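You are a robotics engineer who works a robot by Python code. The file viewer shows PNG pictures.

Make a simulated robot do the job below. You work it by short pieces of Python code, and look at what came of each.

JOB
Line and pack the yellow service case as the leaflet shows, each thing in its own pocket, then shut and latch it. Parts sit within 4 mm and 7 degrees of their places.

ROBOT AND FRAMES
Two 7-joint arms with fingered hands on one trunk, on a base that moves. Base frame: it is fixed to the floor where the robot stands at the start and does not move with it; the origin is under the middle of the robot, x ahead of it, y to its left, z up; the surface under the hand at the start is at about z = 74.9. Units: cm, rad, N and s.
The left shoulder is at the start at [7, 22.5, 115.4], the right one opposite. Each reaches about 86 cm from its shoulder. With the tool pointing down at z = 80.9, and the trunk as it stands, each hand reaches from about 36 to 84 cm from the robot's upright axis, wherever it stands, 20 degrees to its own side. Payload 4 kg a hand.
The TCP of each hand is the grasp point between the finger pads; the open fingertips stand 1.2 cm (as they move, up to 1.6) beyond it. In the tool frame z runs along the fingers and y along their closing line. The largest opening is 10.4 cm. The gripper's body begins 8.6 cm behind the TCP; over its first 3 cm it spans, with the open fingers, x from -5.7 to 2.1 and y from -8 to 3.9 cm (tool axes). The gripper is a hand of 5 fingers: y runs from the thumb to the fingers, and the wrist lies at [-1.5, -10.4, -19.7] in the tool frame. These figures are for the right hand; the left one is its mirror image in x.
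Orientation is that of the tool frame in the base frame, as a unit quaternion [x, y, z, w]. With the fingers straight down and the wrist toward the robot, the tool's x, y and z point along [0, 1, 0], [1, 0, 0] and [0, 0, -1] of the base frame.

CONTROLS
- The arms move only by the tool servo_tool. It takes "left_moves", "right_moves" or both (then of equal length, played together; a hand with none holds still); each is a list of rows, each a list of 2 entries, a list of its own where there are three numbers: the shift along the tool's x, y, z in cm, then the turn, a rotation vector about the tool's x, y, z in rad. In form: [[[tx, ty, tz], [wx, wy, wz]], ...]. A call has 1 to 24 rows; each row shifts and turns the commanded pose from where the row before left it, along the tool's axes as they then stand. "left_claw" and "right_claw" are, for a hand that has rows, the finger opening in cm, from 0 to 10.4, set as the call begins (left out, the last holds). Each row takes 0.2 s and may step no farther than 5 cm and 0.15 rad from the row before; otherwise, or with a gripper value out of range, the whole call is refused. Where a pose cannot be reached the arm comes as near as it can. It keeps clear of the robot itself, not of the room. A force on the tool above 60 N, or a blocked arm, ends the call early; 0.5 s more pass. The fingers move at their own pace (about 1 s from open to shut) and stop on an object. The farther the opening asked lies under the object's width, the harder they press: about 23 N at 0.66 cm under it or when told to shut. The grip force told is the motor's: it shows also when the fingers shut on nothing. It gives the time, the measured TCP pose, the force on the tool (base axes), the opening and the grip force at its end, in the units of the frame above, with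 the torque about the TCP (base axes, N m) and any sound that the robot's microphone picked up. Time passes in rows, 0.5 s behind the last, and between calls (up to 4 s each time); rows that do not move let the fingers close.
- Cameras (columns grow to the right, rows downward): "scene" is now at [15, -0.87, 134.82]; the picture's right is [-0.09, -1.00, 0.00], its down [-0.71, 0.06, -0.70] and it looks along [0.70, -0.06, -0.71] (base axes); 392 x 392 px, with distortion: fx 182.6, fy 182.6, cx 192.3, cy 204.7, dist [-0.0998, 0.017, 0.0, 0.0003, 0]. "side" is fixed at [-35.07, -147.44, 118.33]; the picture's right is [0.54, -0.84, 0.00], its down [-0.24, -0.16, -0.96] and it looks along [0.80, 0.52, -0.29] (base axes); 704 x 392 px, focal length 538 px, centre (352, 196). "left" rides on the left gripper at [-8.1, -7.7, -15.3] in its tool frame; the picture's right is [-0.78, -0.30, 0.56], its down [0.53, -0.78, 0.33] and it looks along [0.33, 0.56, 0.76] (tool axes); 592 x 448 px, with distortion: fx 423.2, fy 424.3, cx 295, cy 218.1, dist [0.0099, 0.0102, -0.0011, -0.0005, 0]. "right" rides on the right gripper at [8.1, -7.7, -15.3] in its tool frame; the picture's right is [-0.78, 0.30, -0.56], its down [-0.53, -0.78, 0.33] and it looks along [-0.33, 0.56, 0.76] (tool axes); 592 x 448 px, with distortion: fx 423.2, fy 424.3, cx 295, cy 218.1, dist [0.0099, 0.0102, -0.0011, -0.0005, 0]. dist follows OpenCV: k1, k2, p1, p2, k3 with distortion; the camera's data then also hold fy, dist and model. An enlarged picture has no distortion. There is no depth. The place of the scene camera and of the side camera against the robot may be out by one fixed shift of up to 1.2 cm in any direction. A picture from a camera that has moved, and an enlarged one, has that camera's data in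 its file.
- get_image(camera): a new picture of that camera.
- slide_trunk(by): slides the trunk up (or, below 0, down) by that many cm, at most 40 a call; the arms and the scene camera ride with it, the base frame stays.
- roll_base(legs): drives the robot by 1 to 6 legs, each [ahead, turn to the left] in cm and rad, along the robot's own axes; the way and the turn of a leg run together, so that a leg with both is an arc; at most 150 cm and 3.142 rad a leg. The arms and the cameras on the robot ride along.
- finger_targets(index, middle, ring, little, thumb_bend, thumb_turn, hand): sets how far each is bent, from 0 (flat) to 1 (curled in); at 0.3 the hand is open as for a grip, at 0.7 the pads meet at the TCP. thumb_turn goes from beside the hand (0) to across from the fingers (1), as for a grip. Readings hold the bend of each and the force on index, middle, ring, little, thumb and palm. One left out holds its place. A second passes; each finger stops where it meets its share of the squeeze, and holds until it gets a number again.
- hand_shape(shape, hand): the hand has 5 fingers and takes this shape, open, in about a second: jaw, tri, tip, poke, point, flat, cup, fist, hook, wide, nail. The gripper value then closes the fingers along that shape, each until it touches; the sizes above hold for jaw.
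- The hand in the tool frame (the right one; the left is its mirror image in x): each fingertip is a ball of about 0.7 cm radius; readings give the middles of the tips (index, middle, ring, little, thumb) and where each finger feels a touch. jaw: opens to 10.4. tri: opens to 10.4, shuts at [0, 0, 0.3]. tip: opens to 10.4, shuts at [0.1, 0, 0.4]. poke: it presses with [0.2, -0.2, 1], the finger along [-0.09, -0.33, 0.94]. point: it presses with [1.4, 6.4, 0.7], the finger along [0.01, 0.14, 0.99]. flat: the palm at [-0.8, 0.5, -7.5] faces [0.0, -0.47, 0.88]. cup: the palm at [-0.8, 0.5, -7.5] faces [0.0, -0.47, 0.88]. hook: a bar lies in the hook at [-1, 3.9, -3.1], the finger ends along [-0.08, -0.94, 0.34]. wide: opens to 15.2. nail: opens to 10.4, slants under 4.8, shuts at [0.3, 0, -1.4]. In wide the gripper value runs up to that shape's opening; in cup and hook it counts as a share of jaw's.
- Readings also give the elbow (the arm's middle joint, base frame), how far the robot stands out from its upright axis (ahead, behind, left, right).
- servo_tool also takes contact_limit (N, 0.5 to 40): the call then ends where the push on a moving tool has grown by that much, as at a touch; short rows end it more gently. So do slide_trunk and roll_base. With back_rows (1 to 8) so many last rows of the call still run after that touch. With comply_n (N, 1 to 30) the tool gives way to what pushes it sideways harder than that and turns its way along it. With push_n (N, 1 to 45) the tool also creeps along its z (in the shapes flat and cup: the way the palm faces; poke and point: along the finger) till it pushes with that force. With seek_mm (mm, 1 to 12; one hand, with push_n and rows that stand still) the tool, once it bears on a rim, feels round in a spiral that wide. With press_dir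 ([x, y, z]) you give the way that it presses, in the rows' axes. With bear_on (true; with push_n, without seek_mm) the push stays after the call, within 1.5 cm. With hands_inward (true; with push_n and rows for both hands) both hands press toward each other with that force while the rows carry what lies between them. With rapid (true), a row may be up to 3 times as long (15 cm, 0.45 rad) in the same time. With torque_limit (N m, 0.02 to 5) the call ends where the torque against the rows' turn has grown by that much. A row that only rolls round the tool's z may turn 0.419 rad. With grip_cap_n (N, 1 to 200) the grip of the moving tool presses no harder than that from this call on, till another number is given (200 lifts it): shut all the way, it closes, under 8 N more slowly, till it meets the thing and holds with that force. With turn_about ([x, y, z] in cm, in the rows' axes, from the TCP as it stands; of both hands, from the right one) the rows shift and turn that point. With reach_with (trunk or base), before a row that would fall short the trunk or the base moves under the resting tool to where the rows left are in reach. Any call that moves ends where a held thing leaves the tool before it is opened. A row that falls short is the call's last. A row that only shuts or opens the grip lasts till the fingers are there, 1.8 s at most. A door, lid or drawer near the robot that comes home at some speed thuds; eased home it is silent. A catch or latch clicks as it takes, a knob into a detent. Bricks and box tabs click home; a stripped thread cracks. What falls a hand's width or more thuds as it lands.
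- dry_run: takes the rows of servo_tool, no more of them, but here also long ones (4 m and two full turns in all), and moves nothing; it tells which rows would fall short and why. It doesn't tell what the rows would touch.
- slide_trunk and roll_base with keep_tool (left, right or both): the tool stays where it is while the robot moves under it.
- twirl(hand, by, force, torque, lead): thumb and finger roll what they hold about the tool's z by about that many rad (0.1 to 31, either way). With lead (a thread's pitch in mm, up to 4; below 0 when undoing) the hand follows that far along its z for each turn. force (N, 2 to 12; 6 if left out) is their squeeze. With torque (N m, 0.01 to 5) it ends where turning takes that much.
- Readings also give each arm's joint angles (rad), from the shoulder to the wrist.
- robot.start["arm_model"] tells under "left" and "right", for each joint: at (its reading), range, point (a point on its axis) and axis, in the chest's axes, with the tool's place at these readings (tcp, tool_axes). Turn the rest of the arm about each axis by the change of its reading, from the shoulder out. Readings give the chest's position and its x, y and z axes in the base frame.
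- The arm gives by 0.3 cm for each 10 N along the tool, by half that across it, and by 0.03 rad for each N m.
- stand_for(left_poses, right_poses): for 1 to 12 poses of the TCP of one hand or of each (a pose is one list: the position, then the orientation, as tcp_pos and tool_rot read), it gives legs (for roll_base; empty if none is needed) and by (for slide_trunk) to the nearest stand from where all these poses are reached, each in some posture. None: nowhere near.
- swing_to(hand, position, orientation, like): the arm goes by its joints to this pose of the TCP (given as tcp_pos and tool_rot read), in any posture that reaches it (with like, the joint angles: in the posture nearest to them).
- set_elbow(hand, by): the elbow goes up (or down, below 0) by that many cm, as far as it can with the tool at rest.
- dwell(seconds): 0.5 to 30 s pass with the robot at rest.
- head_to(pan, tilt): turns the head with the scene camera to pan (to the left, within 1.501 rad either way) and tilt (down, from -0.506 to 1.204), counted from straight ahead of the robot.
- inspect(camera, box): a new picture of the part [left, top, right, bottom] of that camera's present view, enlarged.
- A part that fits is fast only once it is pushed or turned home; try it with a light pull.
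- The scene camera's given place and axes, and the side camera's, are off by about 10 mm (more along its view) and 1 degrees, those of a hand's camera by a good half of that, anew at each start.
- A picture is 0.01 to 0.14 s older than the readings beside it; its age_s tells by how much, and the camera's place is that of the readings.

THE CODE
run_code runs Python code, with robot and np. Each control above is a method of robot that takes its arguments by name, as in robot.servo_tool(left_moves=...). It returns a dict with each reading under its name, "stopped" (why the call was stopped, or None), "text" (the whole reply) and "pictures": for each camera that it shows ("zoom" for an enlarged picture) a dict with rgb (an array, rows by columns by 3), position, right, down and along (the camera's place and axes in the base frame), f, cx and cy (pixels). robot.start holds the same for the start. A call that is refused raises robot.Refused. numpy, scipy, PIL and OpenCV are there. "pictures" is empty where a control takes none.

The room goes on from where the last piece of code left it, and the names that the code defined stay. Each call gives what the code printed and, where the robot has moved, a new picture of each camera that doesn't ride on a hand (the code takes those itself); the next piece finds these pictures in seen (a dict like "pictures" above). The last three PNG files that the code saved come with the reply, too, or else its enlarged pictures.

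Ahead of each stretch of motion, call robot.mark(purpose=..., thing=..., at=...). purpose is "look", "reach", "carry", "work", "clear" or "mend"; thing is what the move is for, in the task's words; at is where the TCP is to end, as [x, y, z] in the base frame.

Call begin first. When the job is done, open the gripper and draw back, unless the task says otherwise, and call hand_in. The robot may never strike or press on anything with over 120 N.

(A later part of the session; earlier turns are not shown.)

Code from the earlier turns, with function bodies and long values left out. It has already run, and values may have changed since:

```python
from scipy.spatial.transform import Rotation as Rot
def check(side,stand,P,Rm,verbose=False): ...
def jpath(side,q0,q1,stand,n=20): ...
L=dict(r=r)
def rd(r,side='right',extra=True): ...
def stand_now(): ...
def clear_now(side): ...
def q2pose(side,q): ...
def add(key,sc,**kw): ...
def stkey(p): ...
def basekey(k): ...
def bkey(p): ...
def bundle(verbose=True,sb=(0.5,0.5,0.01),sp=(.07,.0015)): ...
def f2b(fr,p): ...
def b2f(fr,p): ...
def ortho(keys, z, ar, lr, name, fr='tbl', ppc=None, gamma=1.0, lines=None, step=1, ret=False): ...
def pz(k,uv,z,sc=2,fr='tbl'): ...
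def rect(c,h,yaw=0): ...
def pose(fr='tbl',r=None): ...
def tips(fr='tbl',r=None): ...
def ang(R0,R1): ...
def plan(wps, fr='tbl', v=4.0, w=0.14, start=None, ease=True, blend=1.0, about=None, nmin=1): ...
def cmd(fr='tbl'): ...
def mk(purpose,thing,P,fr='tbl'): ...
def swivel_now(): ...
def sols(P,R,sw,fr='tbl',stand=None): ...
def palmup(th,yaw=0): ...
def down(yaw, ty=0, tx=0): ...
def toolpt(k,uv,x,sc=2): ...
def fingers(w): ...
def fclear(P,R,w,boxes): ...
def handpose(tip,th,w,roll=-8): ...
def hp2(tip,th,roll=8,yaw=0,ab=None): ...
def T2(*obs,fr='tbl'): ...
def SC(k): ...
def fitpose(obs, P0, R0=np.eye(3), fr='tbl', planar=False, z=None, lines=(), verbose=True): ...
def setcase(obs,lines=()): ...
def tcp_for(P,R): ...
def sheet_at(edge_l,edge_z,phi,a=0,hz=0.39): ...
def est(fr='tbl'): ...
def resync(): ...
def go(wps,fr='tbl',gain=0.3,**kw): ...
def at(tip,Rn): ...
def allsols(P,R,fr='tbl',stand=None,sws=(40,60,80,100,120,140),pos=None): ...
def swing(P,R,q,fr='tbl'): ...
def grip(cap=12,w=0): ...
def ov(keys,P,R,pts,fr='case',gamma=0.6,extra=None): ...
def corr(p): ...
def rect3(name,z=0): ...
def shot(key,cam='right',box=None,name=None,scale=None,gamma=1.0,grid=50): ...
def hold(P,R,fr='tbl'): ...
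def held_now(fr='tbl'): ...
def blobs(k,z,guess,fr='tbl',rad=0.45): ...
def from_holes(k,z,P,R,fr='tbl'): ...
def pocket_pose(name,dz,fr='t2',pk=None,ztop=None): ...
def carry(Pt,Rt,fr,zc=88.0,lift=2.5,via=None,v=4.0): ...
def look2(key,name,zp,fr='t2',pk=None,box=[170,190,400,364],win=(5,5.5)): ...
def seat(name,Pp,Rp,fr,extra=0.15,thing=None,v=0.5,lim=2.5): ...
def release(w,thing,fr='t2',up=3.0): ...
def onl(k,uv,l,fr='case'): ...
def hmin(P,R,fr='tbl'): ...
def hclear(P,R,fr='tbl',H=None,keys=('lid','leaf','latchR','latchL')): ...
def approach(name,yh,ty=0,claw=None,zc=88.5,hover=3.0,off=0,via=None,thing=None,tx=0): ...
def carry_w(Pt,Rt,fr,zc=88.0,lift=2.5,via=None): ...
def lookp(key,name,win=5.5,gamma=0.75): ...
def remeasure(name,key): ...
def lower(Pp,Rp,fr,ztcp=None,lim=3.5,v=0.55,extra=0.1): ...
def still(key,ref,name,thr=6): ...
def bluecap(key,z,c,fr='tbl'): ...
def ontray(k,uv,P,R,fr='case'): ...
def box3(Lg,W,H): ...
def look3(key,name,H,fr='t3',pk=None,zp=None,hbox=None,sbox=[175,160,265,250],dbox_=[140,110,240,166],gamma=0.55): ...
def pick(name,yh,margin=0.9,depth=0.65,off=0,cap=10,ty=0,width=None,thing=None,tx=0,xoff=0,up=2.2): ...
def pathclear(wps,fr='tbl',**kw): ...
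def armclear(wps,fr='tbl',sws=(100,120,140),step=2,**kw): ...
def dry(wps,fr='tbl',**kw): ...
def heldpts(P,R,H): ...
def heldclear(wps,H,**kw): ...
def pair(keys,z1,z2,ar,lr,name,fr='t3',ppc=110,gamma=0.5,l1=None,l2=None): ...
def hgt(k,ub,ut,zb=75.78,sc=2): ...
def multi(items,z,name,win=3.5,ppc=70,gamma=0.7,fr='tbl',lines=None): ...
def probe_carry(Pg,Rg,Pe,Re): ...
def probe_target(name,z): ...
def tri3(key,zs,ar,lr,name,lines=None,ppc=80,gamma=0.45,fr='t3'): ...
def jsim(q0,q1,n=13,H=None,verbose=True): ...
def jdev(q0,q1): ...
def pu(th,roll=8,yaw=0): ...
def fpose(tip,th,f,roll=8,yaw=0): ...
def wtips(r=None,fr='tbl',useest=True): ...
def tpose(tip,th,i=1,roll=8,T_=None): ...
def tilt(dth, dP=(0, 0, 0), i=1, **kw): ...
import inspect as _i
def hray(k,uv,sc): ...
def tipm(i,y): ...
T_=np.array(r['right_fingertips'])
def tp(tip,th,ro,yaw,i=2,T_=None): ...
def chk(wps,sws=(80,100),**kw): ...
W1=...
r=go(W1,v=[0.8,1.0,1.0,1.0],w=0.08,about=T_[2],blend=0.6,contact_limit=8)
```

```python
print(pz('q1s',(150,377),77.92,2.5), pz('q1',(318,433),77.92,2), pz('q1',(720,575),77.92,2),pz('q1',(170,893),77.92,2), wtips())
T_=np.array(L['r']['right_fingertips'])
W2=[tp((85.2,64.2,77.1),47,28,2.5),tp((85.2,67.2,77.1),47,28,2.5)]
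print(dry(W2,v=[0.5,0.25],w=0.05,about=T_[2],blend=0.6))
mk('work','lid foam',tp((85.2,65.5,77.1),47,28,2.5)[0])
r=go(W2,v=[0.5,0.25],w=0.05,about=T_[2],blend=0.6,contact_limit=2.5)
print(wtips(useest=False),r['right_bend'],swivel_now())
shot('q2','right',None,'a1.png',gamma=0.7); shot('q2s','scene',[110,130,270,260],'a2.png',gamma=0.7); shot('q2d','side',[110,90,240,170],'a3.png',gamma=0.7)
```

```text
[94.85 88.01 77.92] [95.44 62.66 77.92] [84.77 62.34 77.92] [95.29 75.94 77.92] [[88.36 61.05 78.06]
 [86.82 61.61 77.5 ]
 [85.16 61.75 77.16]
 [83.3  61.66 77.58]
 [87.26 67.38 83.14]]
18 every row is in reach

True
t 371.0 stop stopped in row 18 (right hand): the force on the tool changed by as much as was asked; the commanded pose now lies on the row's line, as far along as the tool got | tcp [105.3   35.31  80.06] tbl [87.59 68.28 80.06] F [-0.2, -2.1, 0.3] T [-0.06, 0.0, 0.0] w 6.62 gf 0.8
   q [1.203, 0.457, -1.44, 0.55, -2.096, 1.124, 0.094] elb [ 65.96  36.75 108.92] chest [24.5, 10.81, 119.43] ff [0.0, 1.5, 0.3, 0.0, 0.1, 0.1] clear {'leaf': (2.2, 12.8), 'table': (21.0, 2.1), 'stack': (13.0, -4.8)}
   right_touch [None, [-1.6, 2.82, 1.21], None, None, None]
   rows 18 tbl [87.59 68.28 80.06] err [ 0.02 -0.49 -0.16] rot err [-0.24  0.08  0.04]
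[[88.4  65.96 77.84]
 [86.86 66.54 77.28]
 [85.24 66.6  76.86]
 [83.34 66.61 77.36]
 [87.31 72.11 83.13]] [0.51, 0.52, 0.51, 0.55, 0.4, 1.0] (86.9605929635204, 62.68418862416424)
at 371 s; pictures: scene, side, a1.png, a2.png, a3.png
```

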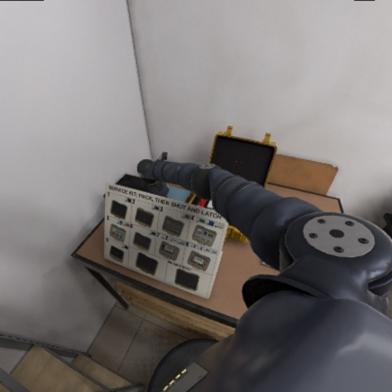

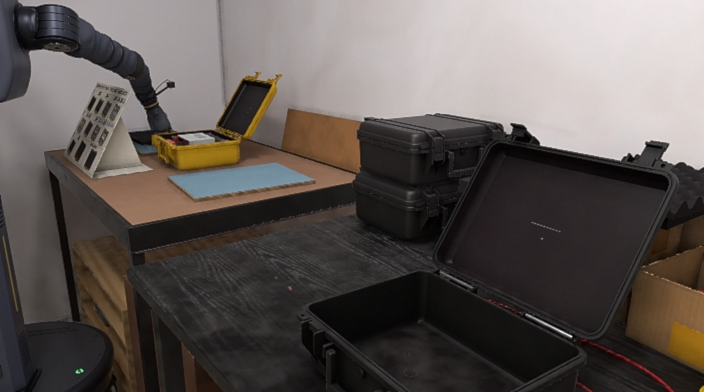

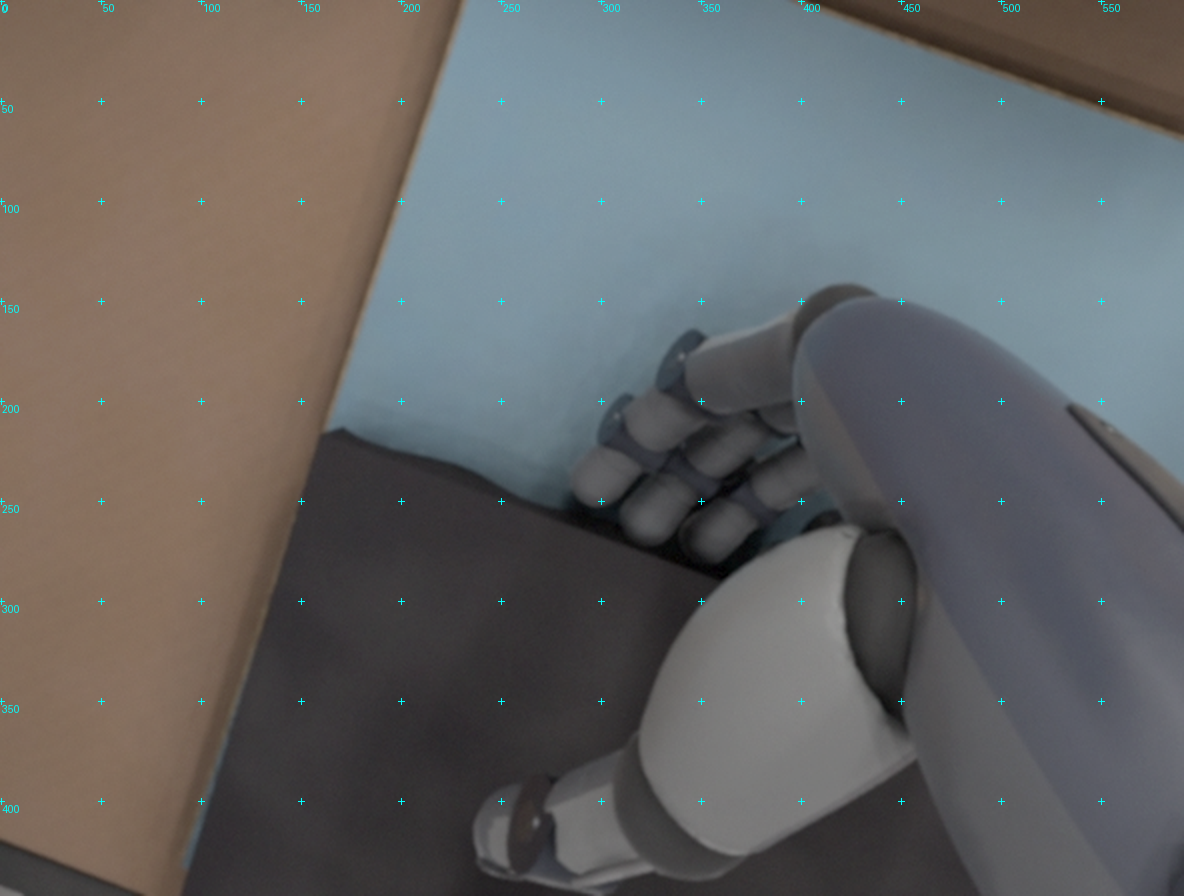

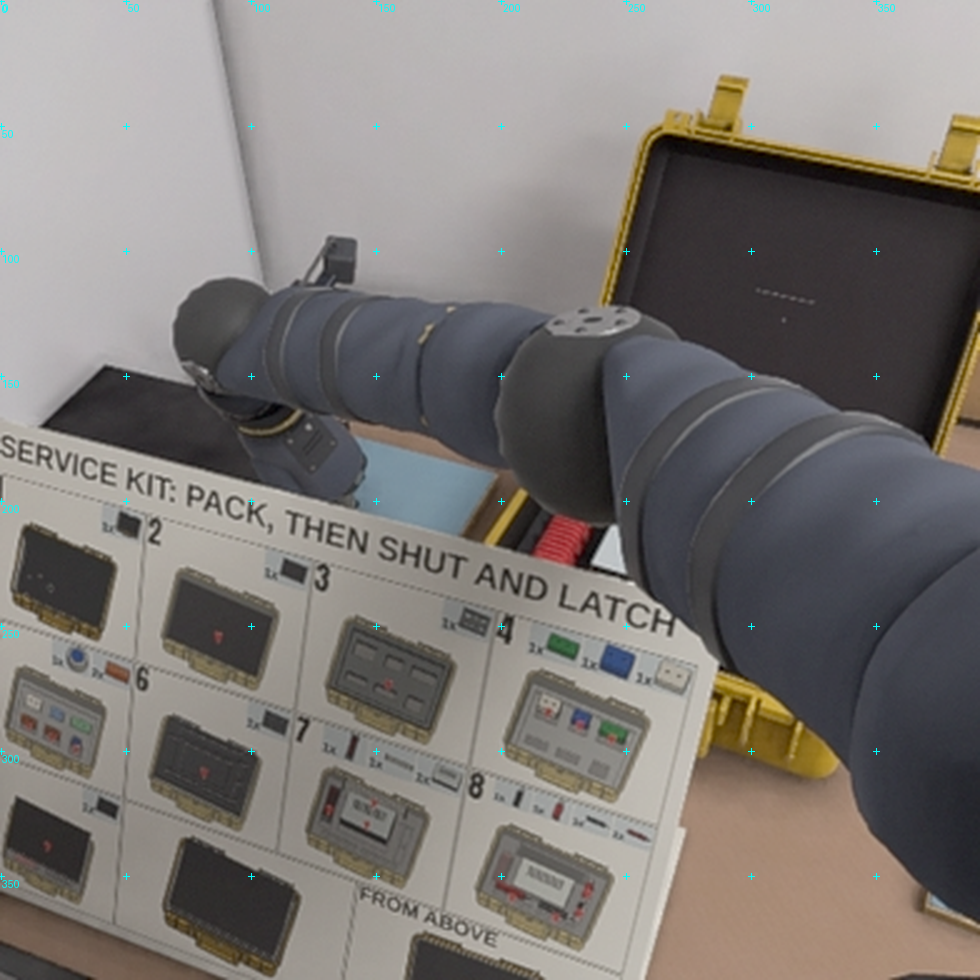

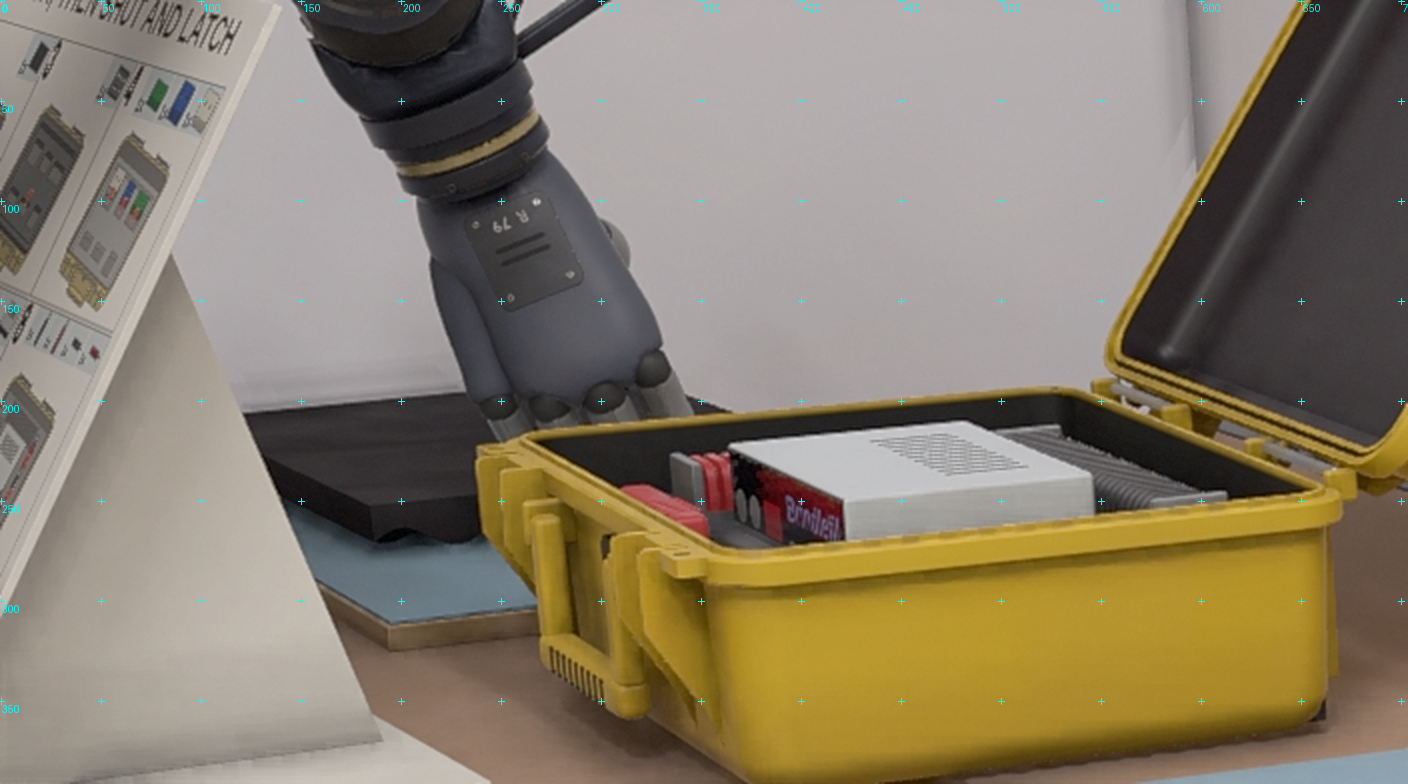

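```python
T_=np.array(L['r']['right_fingertips']); A_=T_[3]+[-0.4,-0.2,0.8]
P,R=est(); N0=P+R@A_; print(N0, np.degrees(Rot.from_matrix(R@pu(47,28,2.5).T).as_rotvec()))
def ap(N,th,ro,yaw,A=None):
    A=A_ if A is None else A; R=pu(th,ro,yaw); return np.array(N,float)-R@A,R
W3=[ap(N0+[0,0.25,1.0],46,28,0),ap(N0+[0,0.38,2.8],43,27,-3),ap(N0+[0,0.55,4.5],40,26,-5)]
chk(W3,v=0.55,w=0.04,about=A_,blend=0.6)
for P_,R_ in W3: print(np.round((T_[:4]+[-0.45,-0.2,0.82]-A_)@R_.T,2).tolist())
if dry(W3,v=0.55,w=0.04,about=A_,blend=0.6):
    mk('work','lid foam',W3[-1][0])
    r=go(W3,v=0.55,w=0.04,about=A_,blend=0.6,contact_limit=7)
    print(wtips(useest=False),r['right_bend'],swivel_now())
    shot('q3','right',None,'a1.png',gamma=0.7); shot('q3d','side',[110,90,240,170],'a3.png',gamma=0.7)
```

```text
[83.33 67.36 76.84] [-0.24  0.08  0.04]
[85.24 66.6  76.86] d 62.6 rim 9.7 {80: (1.5, 1.16, 0.08), 100: (3.3, 1.07, 0.13)}
[85.23 66.65 77.1 ] d 62.5 rim 9.8 {80: (1.6, 1.16, 0.1), 100: (3.5, 1.07, 0.15)}
[85.22 66.73 77.58] d 62.3 rim 9.9 {80: (1.9, 1.17, 0.13), 100: (3.9, 1.08, 0.18)}
[85.2  66.78 78.07] d 62.1 rim 10.0 {80: (2.2, 1.18, 0.16), 100: (4.3, 1.09, 0.22)}
[85.19 66.79 78.55] d 61.8 rim 10.0 {80: (2.5, 1.19, 0.18), 100: (4.8, 1.09, 0.24)}
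[85.18 66.81 79.04] d 61.5 rim 10.0 {80: (2.7, 1.2, 0.21), 100: (5.3, 1.09, 0.27)}
[85.17 66.83 79.52] d 61.2 rim 10.1 {80: (3.0, 1.2, 0.23), 100: (5.8, 1.09, 0.3)}
[85.16 66.86 80.  ] d 60.9 rim 10.2 {80: (3.2, 1.2, 0.25), 100: (6.2, 1.09, 0.32)}
[85.16 66.9  80.49] d 60.6 rim 10.3 {80: (3.4, 1.2, 0.27), 100: (6.6, 1.08, 0.34)}
[85.15 66.94 80.97] d 60.3 rim 10.4 {80: (3.7, 1.21, 0.29), 100: (6.9, 1.08, 0.36)}
[85.15 66.96 81.21] d 60.1 rim 10.4 {80: (3.8, 1.21, 0.3), 100: (7.0, 1.08, 0.37)}
[[4.99, -0.85, 0.44], [3.48, -0.19, -0.1], [1.86, -0.05, -0.53], [-0.03, 0.03, -0.03]]
[[4.95, -1.07, 0.33], [3.47, -0.32, -0.15], [1.85, -0.09, -0.55], [-0.03, 0.03, -0.03]]
[[4.93, -1.2, 0.23], [3.46, -0.39, -0.2], [1.85, -0.1, -0.57], [-0.03, 0.03, -0.03]]
10 every row is in reach

t 373.4 stop None | tcp [105.18  34.81  84.56] tbl [87.65 67.77 84.56] F [-0.5, -2.4, -0.5] T [-0.05, 0.04, 0.08] w 6.62 gf 1.0
   q [1.232, 0.611, -1.414, 0.831, -2.115, 1.173, 0.319] elb [ 69.23  33.37 110.5 ] chest [24.42, 10.68, 119.57] ff [0.0, 0.0, 2.6, 0.0, 0.0, 0.1] clear {'leaf': (4.9, 11.3), 'table': (25.2, 6.4), 'stack': (17.2, -1.6)}
   right_touch [None, None, [-3.11, 3.46, 0.78], None, None]
   rows 10 tbl [87.65 67.77 84.56] err [-0.06 -0.19  0.02] rot err [-0.37  0.08  0.19]
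[[88.17 65.66 82.05]
 [86.7  66.46 81.62]
 [85.08 66.62 81.14]
 [83.21 66.87 81.79]
 [87.81 71.21 88.06]] [0.51, 0.52, 0.49, 0.55, 0.4, 1.0] (85.9239416908838, 60.17581903000275)
at 373 s; pictures: scene, side, a1.png, a3.png
```

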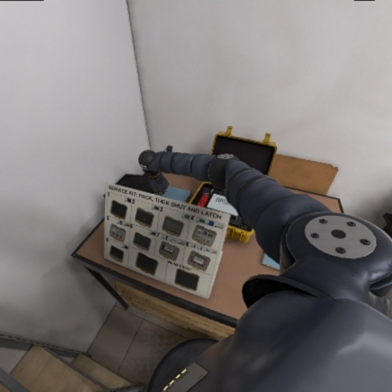

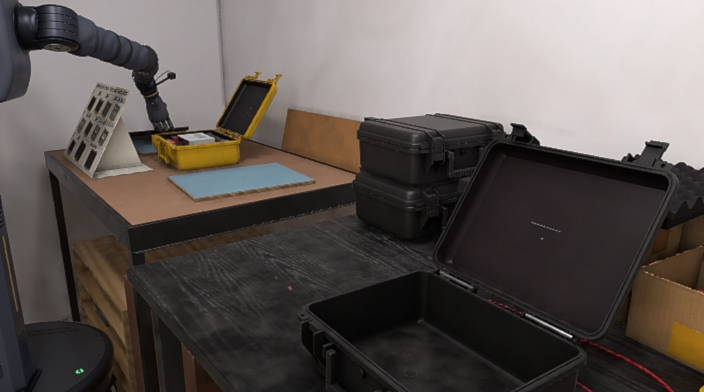

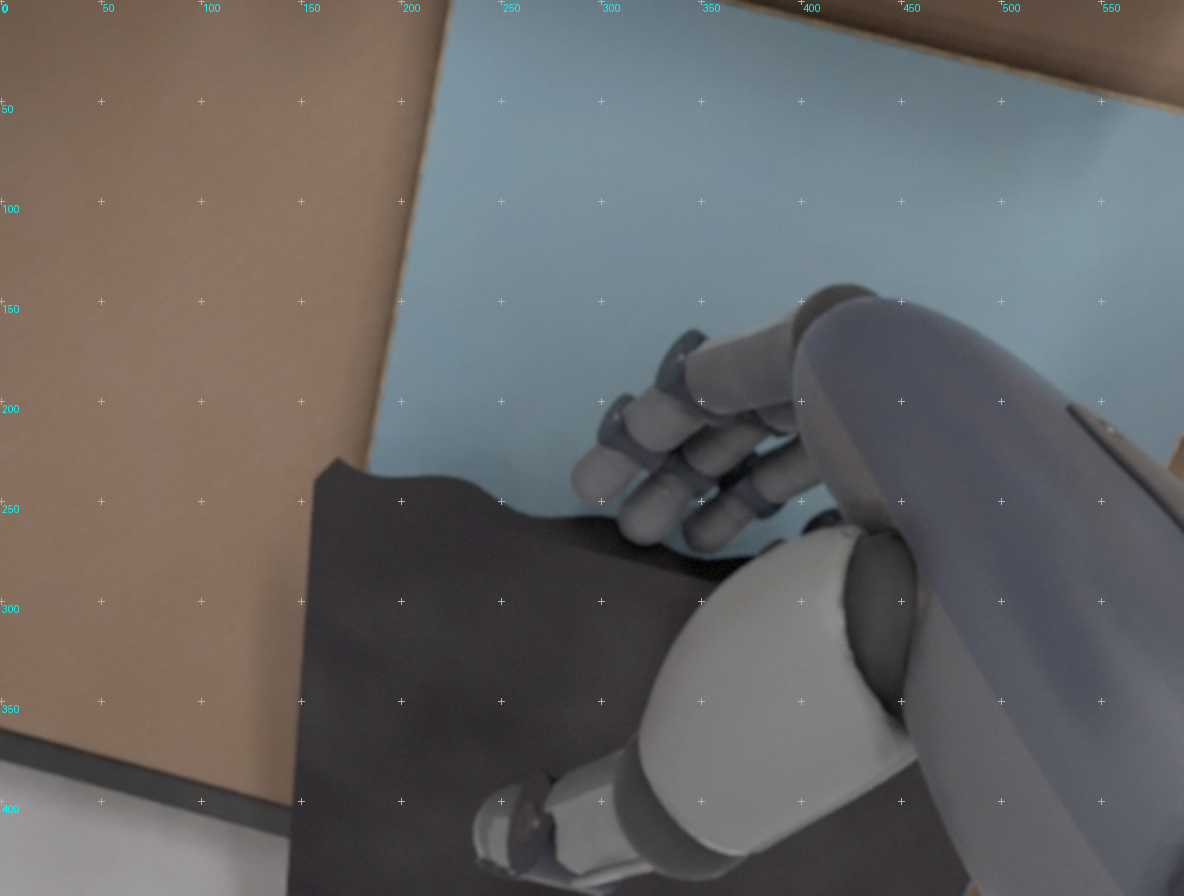

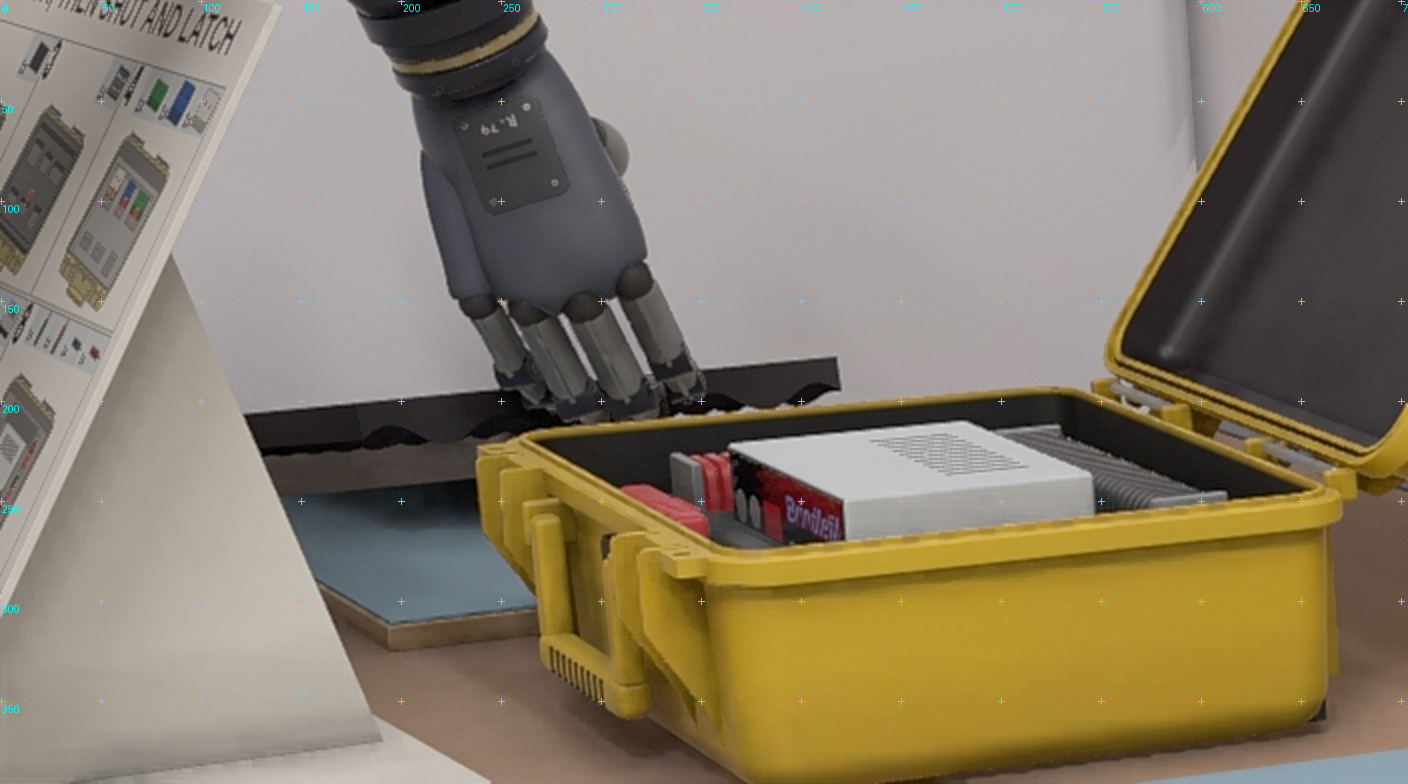

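```python
mk('reach','lid foam',est()[0])
r=rd(robot.finger_targets(index=0.34,middle=0.34,hand='right')); print(r['right_fingertips'],r['right_bend'])
T_=np.array(r['right_fingertips']); tch=r['right_touch'][2]
if tch is not None:
    C1=np.array(tch); C2=C1+[0.95,0,0]; P,R=est(); N1=P+R@C1; print('N1',N1)
    def gp(th,ro,yaw,dl,dz):
        R=pu(th,ro,yaw); lead=max(0,(R@(C2-C1))[1]); return N1+[0,dl-lead,dz]-R@C1,R
    W4=[gp(34,17,-4,0.12,0.3),gp(27,6,-2,0.2,0.55),gp(23,-1,-1,0.24,0.7),gp(19,-9,0,0.27,0.8)]
    chk(W4,v=0.6,w=0.07,about=C1,blend=0.5)
    for P_,R_ in W4: print(np.round((T_-C1)@R_.T,2).tolist())
    if dry(W4,v=0.6,w=0.07,about=C1,blend=0.5):
        mk('reach','lid foam',W4[-1][0])
        r=go(W4,v=0.6,w=0.07,about=C1,blend=0.5,contact_limit=6)
        print(wtips(useest=False),r['right_bend'],swivel_now())
shot('q4','right',None,'a1.png',gamma=0.7); shot('q4d','side',[110,90,240,170],'a3.png',gamma=0.7)
```

```text
t 374.7 stop None | tcp [105.18  34.81  84.58] tbl [87.65 67.77 84.58] F [-0.3, -3.0, 0.9] T [-0.13, 0.01, 0.03] w 7.52 gf 0.9
   q [1.232, 0.611, -1.414, 0.833, -2.115, 1.173, 0.319] elb [ 69.23  33.37 110.5 ] chest [24.42, 10.7, 119.57] ff [0.0, 0.0, 2.7, 0.0, 0.0, 0.0] clear {'leaf': (4.9, 11.2), 'table': (25.2, 6.4), 'stack': (17.2, -1.6)}
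   right_touch [None, None, [-3.07, 3.62, 0.73], None, None]
[[0.56, 4.12, 0.34], [-1.1, 5.14, 0.44], [-2.72, 3.49, -0.02], [-4.27, 2.93, -1.16], [-0.22, -4.9, 0.3]] [0.44, 0.36, 0.49, 0.55, 0.39, 1.0]
N1 [85.21 67.39 80.48]
[85.15 66.84 81.11] d 60.3 rim 10.4 {80: (3.8, 1.2, 0.29), 100: (7.1, 1.07, 0.37)}
[85.17 66.85 81.15] d 60.1 rim 10.2 {80: (3.9, 1.18, 0.27), 100: (7.2, 1.05, 0.34)}
[85.21 66.86 81.22] d 59.7 rim 9.8 {80: (4.0, 1.14, 0.22), 100: (7.4, 1.0, 0.29)}
[85.26 66.88 81.3 ] d 59.5 rim 9.5 {80: (4.1, 1.09, 0.15), 100: (7.5, 0.95, 0.22)}
[85.3  66.9  81.36] d 59.4 rim 9.1 {80: (4.3, 1.05, 0.08), 100: (7.6, 0.9, 0.13)}
[85.35 66.9  81.4 ] d 59.4 rim 8.8 {80: (4.4, 1.01, -0.01), 100: (7.7, 0.86, 0.04)}
[85.39 66.92 81.44] d 59.6 rim 8.6 {80: (4.5, 0.98, -0.11), 100: (7.7, 0.83, -0.07)}
[85.43 66.93 81.48] d 59.8 rim 8.3 {80: (4.5, 0.95, -0.22), 100: (7.6, 0.8, -0.2)}
[85.48 66.95 81.52] d 60.2 rim 8.2 {80: (4.6, 0.92, -0.34), 100: (7.5, 0.78, -0.34)}
[85.52 66.97 81.55] d 60.7 rim 8.1 {80: (4.5, 0.91, -0.47), 100: (7.3, 0.78, -0.49)}
[85.57 66.98 81.59] d 61.2 rim 8.0 {80: (4.4, 0.91, -0.61), 100: (7.0, 0.79, -0.65)}
[85.61 66.95 81.6 ] d 61.9 rim 7.9 {80: (4.2, 0.93, -0.76), 100: (6.5, 0.82, -0.81)}
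[85.65 66.92 81.62] d 62.6 rim 7.7 {80: (4.0, 0.96, -0.92), 100: (5.9, 0.87, -0.97)}
[85.67 66.91 81.62] d 63.0 rim 7.7 {80: (3.9, 0.98, -1.0), 100: (5.6, 0.9, -1.05)}
[[3.25, -1.7, 0.39], [1.69, -1.68, -0.78], [0.07, -0.61, 0.57], [-1.75, -0.7, 1.39], [2.85, 3.54, 7.76]]
[[3.54, -1.03, -0.1], [1.89, -1.2, -1.13], [0.25, -0.65, 0.47], [-1.43, -1.2, 1.41], [2.9, 3.12, 7.92]]
[[3.63, -0.56, -0.33], [1.96, -0.86, -1.3], [0.35, -0.64, 0.41], [-1.19, -1.47, 1.38], [2.91, 2.93, 7.99]]
[[3.65, 0.01, -0.53], [1.99, -0.47, -1.44], [0.46, -0.61, 0.35], [-0.89, -1.72, 1.32], [2.88, 2.79, 8.05]]
13 every row is in reach

t 378.2 stop stopped in row 13 (right hand): the force on the tool changed by as much as was asked; the commanded pose now lies on the row's line, as far along as the tool got | tcp [105.9   34.77  84.51] tbl [88.34 67.97 84.51] F [-0.6, -2.8, 0.5] T [-0.2, 0.04, -0.02] w 8.27 gf 1.9
   q [1.086, 0.702, -1.045, 0.557, -1.431, 1.009, -0.93] elb [ 71.01  29.29 108.07] chest [24.39, 10.67, 119.57] ff [4.1, 0.0, 0.0, 0.0, 0.1, 0.1] clear {'leaf': (3.4, 20.8), 'lid': (14.1, 9.7), 'table': (22.8, 5.1), 'case': (15.0, 7.8), 'stack': (14.8, -2.9)}
   right_touch [[0.7, 4.69, 0.98], None, None, None, None]
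   rows 13 tbl [88.34 67.97 84.51] err [-0.02 -0.49 -0.27] rot err [-0.99 -0.15 -0.78]
[[88.78 66.82 79.82]
 [87.22 66.38 79.36]
 [85.68 66.44 81.44]
 [84.27 65.32 82.37]
 [88.09 69.9  89.02]] [0.37, 0.34, 0.5, 0.55, 0.39, 1.0] (73.49951137871794, 62.63594318640273)
at 378 s; pictures: scene, side, a1.png, a3.png
```

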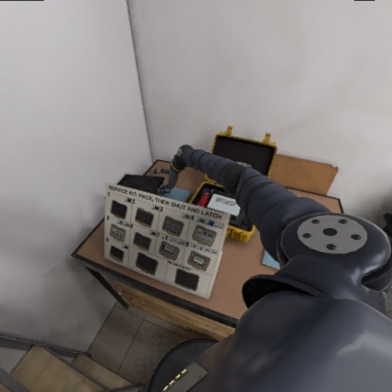

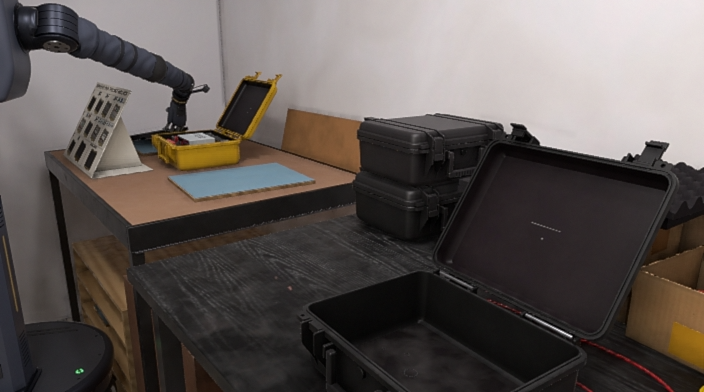

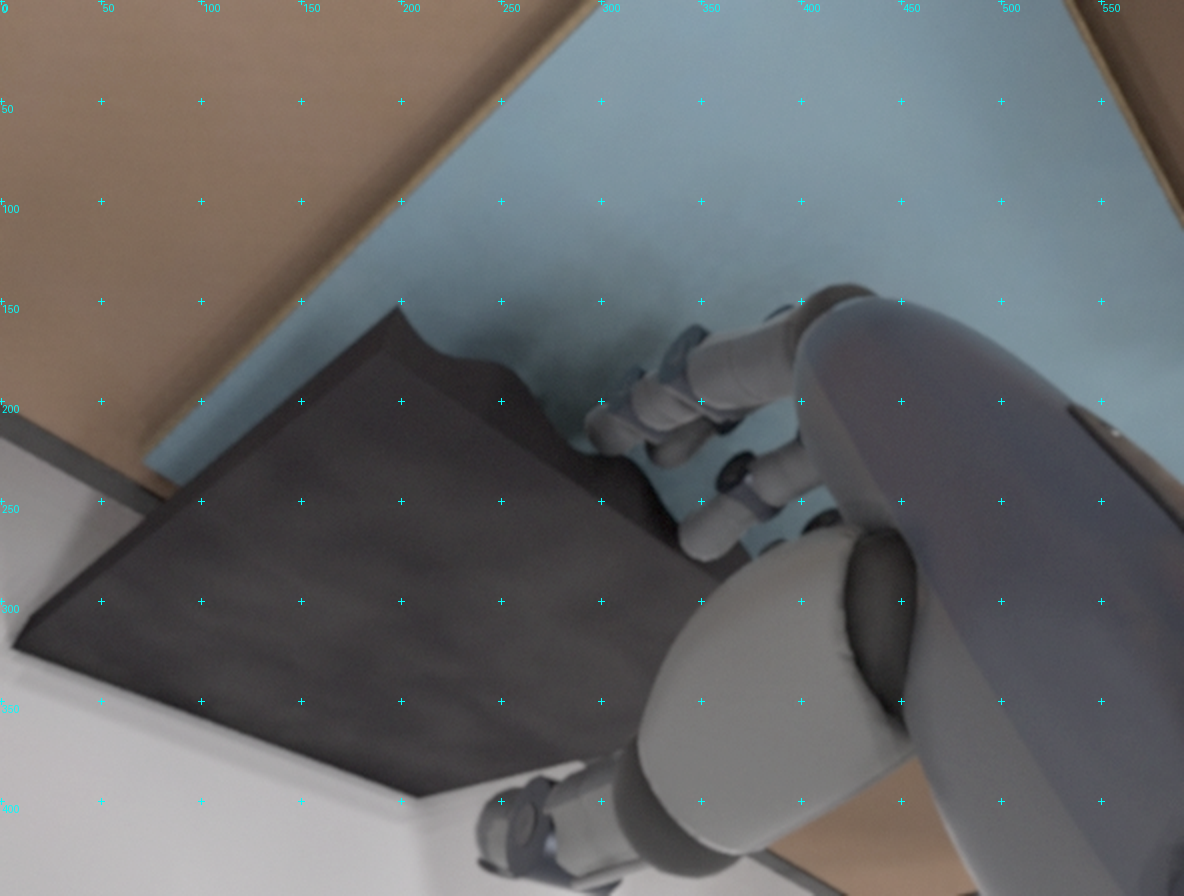

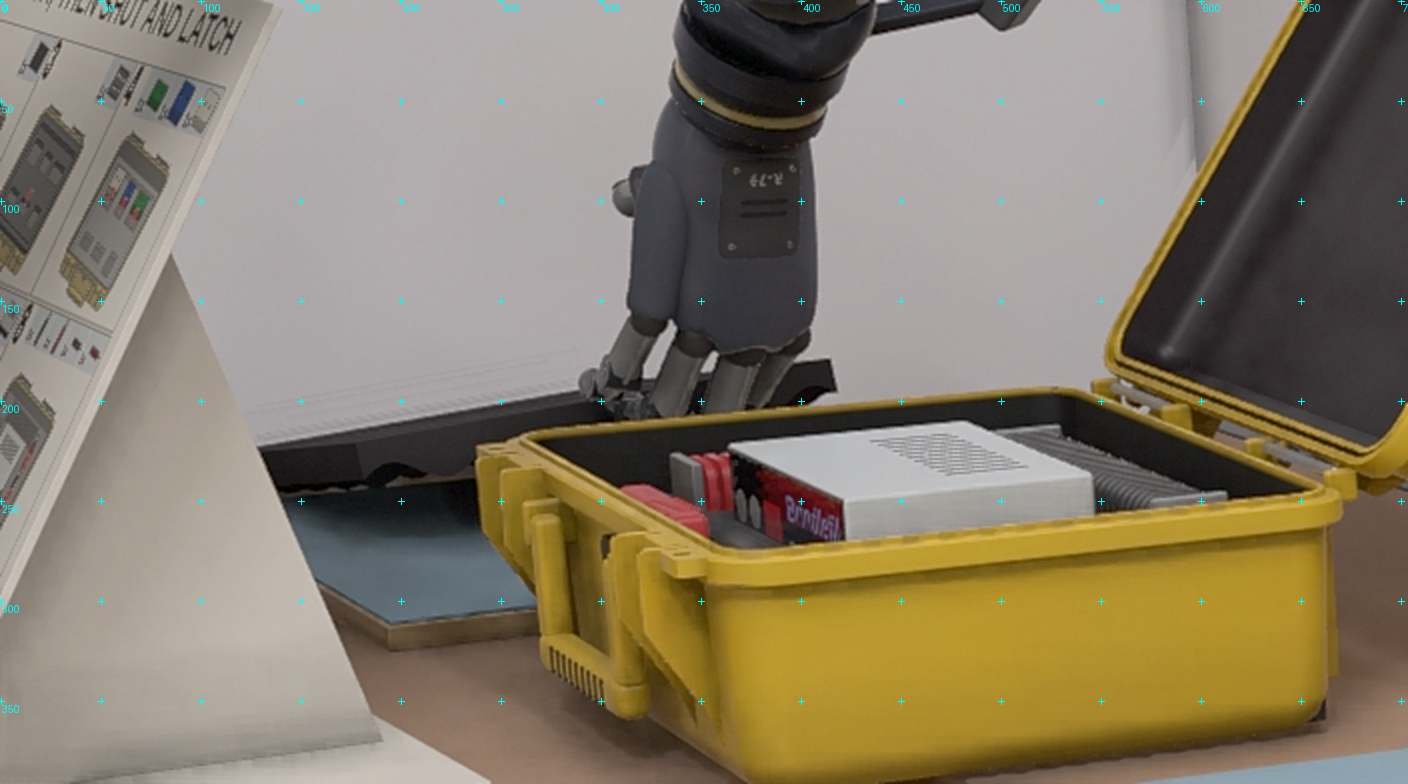

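```python
print(L['r']['right_fingertips'],L['r']['right_touch'],L['r']['right_contact_force'])
shot('q4z','right',[170,130,400,310],'a1.png',gamma=0.5); shot('q4dz','side',[125,118,195,157],'a3.png',gamma=0.55); shot('q4s','scene',[115,155,205,215],'a2.png',gamma=0.6)
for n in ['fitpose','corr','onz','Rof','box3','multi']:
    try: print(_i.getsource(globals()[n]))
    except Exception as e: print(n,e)
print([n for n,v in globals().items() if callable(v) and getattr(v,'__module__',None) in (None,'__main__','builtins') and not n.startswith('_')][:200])
```

```text
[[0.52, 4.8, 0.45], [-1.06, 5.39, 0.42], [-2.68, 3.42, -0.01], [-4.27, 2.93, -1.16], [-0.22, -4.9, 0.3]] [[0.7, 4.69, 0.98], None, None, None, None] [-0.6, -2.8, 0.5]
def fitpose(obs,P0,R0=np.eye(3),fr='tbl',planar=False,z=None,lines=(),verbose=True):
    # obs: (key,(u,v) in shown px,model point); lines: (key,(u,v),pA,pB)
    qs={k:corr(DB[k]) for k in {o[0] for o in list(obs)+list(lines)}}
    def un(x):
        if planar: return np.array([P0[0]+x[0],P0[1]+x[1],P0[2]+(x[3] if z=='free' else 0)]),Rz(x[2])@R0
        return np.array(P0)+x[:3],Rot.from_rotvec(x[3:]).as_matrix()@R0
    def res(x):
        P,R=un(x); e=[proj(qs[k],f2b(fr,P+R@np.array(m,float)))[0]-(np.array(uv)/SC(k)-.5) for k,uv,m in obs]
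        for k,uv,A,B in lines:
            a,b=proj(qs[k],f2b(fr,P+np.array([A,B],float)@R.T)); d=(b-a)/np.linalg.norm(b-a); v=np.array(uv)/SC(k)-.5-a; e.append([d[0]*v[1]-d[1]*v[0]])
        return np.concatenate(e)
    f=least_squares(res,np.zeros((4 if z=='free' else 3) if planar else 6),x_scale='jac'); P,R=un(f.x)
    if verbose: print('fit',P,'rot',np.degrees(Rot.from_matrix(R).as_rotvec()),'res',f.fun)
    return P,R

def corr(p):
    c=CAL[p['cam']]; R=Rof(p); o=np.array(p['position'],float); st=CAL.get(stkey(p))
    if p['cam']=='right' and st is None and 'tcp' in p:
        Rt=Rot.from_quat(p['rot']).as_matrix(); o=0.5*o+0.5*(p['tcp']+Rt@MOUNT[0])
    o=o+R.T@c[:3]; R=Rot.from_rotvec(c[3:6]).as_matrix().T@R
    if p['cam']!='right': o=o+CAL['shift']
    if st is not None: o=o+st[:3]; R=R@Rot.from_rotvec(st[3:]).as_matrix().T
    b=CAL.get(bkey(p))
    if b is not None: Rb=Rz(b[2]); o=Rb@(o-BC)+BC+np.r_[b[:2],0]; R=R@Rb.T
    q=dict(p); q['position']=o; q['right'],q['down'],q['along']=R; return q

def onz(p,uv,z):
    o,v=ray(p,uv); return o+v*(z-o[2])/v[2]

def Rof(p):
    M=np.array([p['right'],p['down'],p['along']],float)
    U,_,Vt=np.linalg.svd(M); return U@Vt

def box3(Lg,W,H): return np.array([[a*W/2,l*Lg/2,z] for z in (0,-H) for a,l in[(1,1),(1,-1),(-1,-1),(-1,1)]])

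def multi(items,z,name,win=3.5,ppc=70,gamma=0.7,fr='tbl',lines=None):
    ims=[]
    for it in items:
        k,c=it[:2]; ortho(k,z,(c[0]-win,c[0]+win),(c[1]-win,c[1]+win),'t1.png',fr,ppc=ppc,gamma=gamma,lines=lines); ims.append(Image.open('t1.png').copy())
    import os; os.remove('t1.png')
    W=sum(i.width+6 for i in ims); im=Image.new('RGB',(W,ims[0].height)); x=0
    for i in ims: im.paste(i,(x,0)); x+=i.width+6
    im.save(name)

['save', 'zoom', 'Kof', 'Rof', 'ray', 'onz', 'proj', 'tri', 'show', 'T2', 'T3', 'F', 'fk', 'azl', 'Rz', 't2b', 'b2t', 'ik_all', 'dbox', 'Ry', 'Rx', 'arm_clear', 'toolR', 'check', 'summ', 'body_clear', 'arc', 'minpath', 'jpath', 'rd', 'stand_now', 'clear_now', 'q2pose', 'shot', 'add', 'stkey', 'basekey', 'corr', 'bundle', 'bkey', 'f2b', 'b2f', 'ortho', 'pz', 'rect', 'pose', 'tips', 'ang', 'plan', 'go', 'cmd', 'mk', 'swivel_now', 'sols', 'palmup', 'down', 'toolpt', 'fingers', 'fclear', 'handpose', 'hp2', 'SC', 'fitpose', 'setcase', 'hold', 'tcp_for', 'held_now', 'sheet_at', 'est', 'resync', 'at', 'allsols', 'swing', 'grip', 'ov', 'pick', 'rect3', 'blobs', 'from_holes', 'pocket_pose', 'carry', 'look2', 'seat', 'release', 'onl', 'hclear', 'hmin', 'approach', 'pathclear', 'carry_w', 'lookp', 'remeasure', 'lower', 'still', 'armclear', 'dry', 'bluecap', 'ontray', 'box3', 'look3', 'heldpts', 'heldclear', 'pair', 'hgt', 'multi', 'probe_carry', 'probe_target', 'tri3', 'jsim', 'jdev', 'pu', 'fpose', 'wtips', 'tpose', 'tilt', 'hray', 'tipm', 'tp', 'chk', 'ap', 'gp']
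at 378 s; pictures: a1.png, a3.png, a2.png
```

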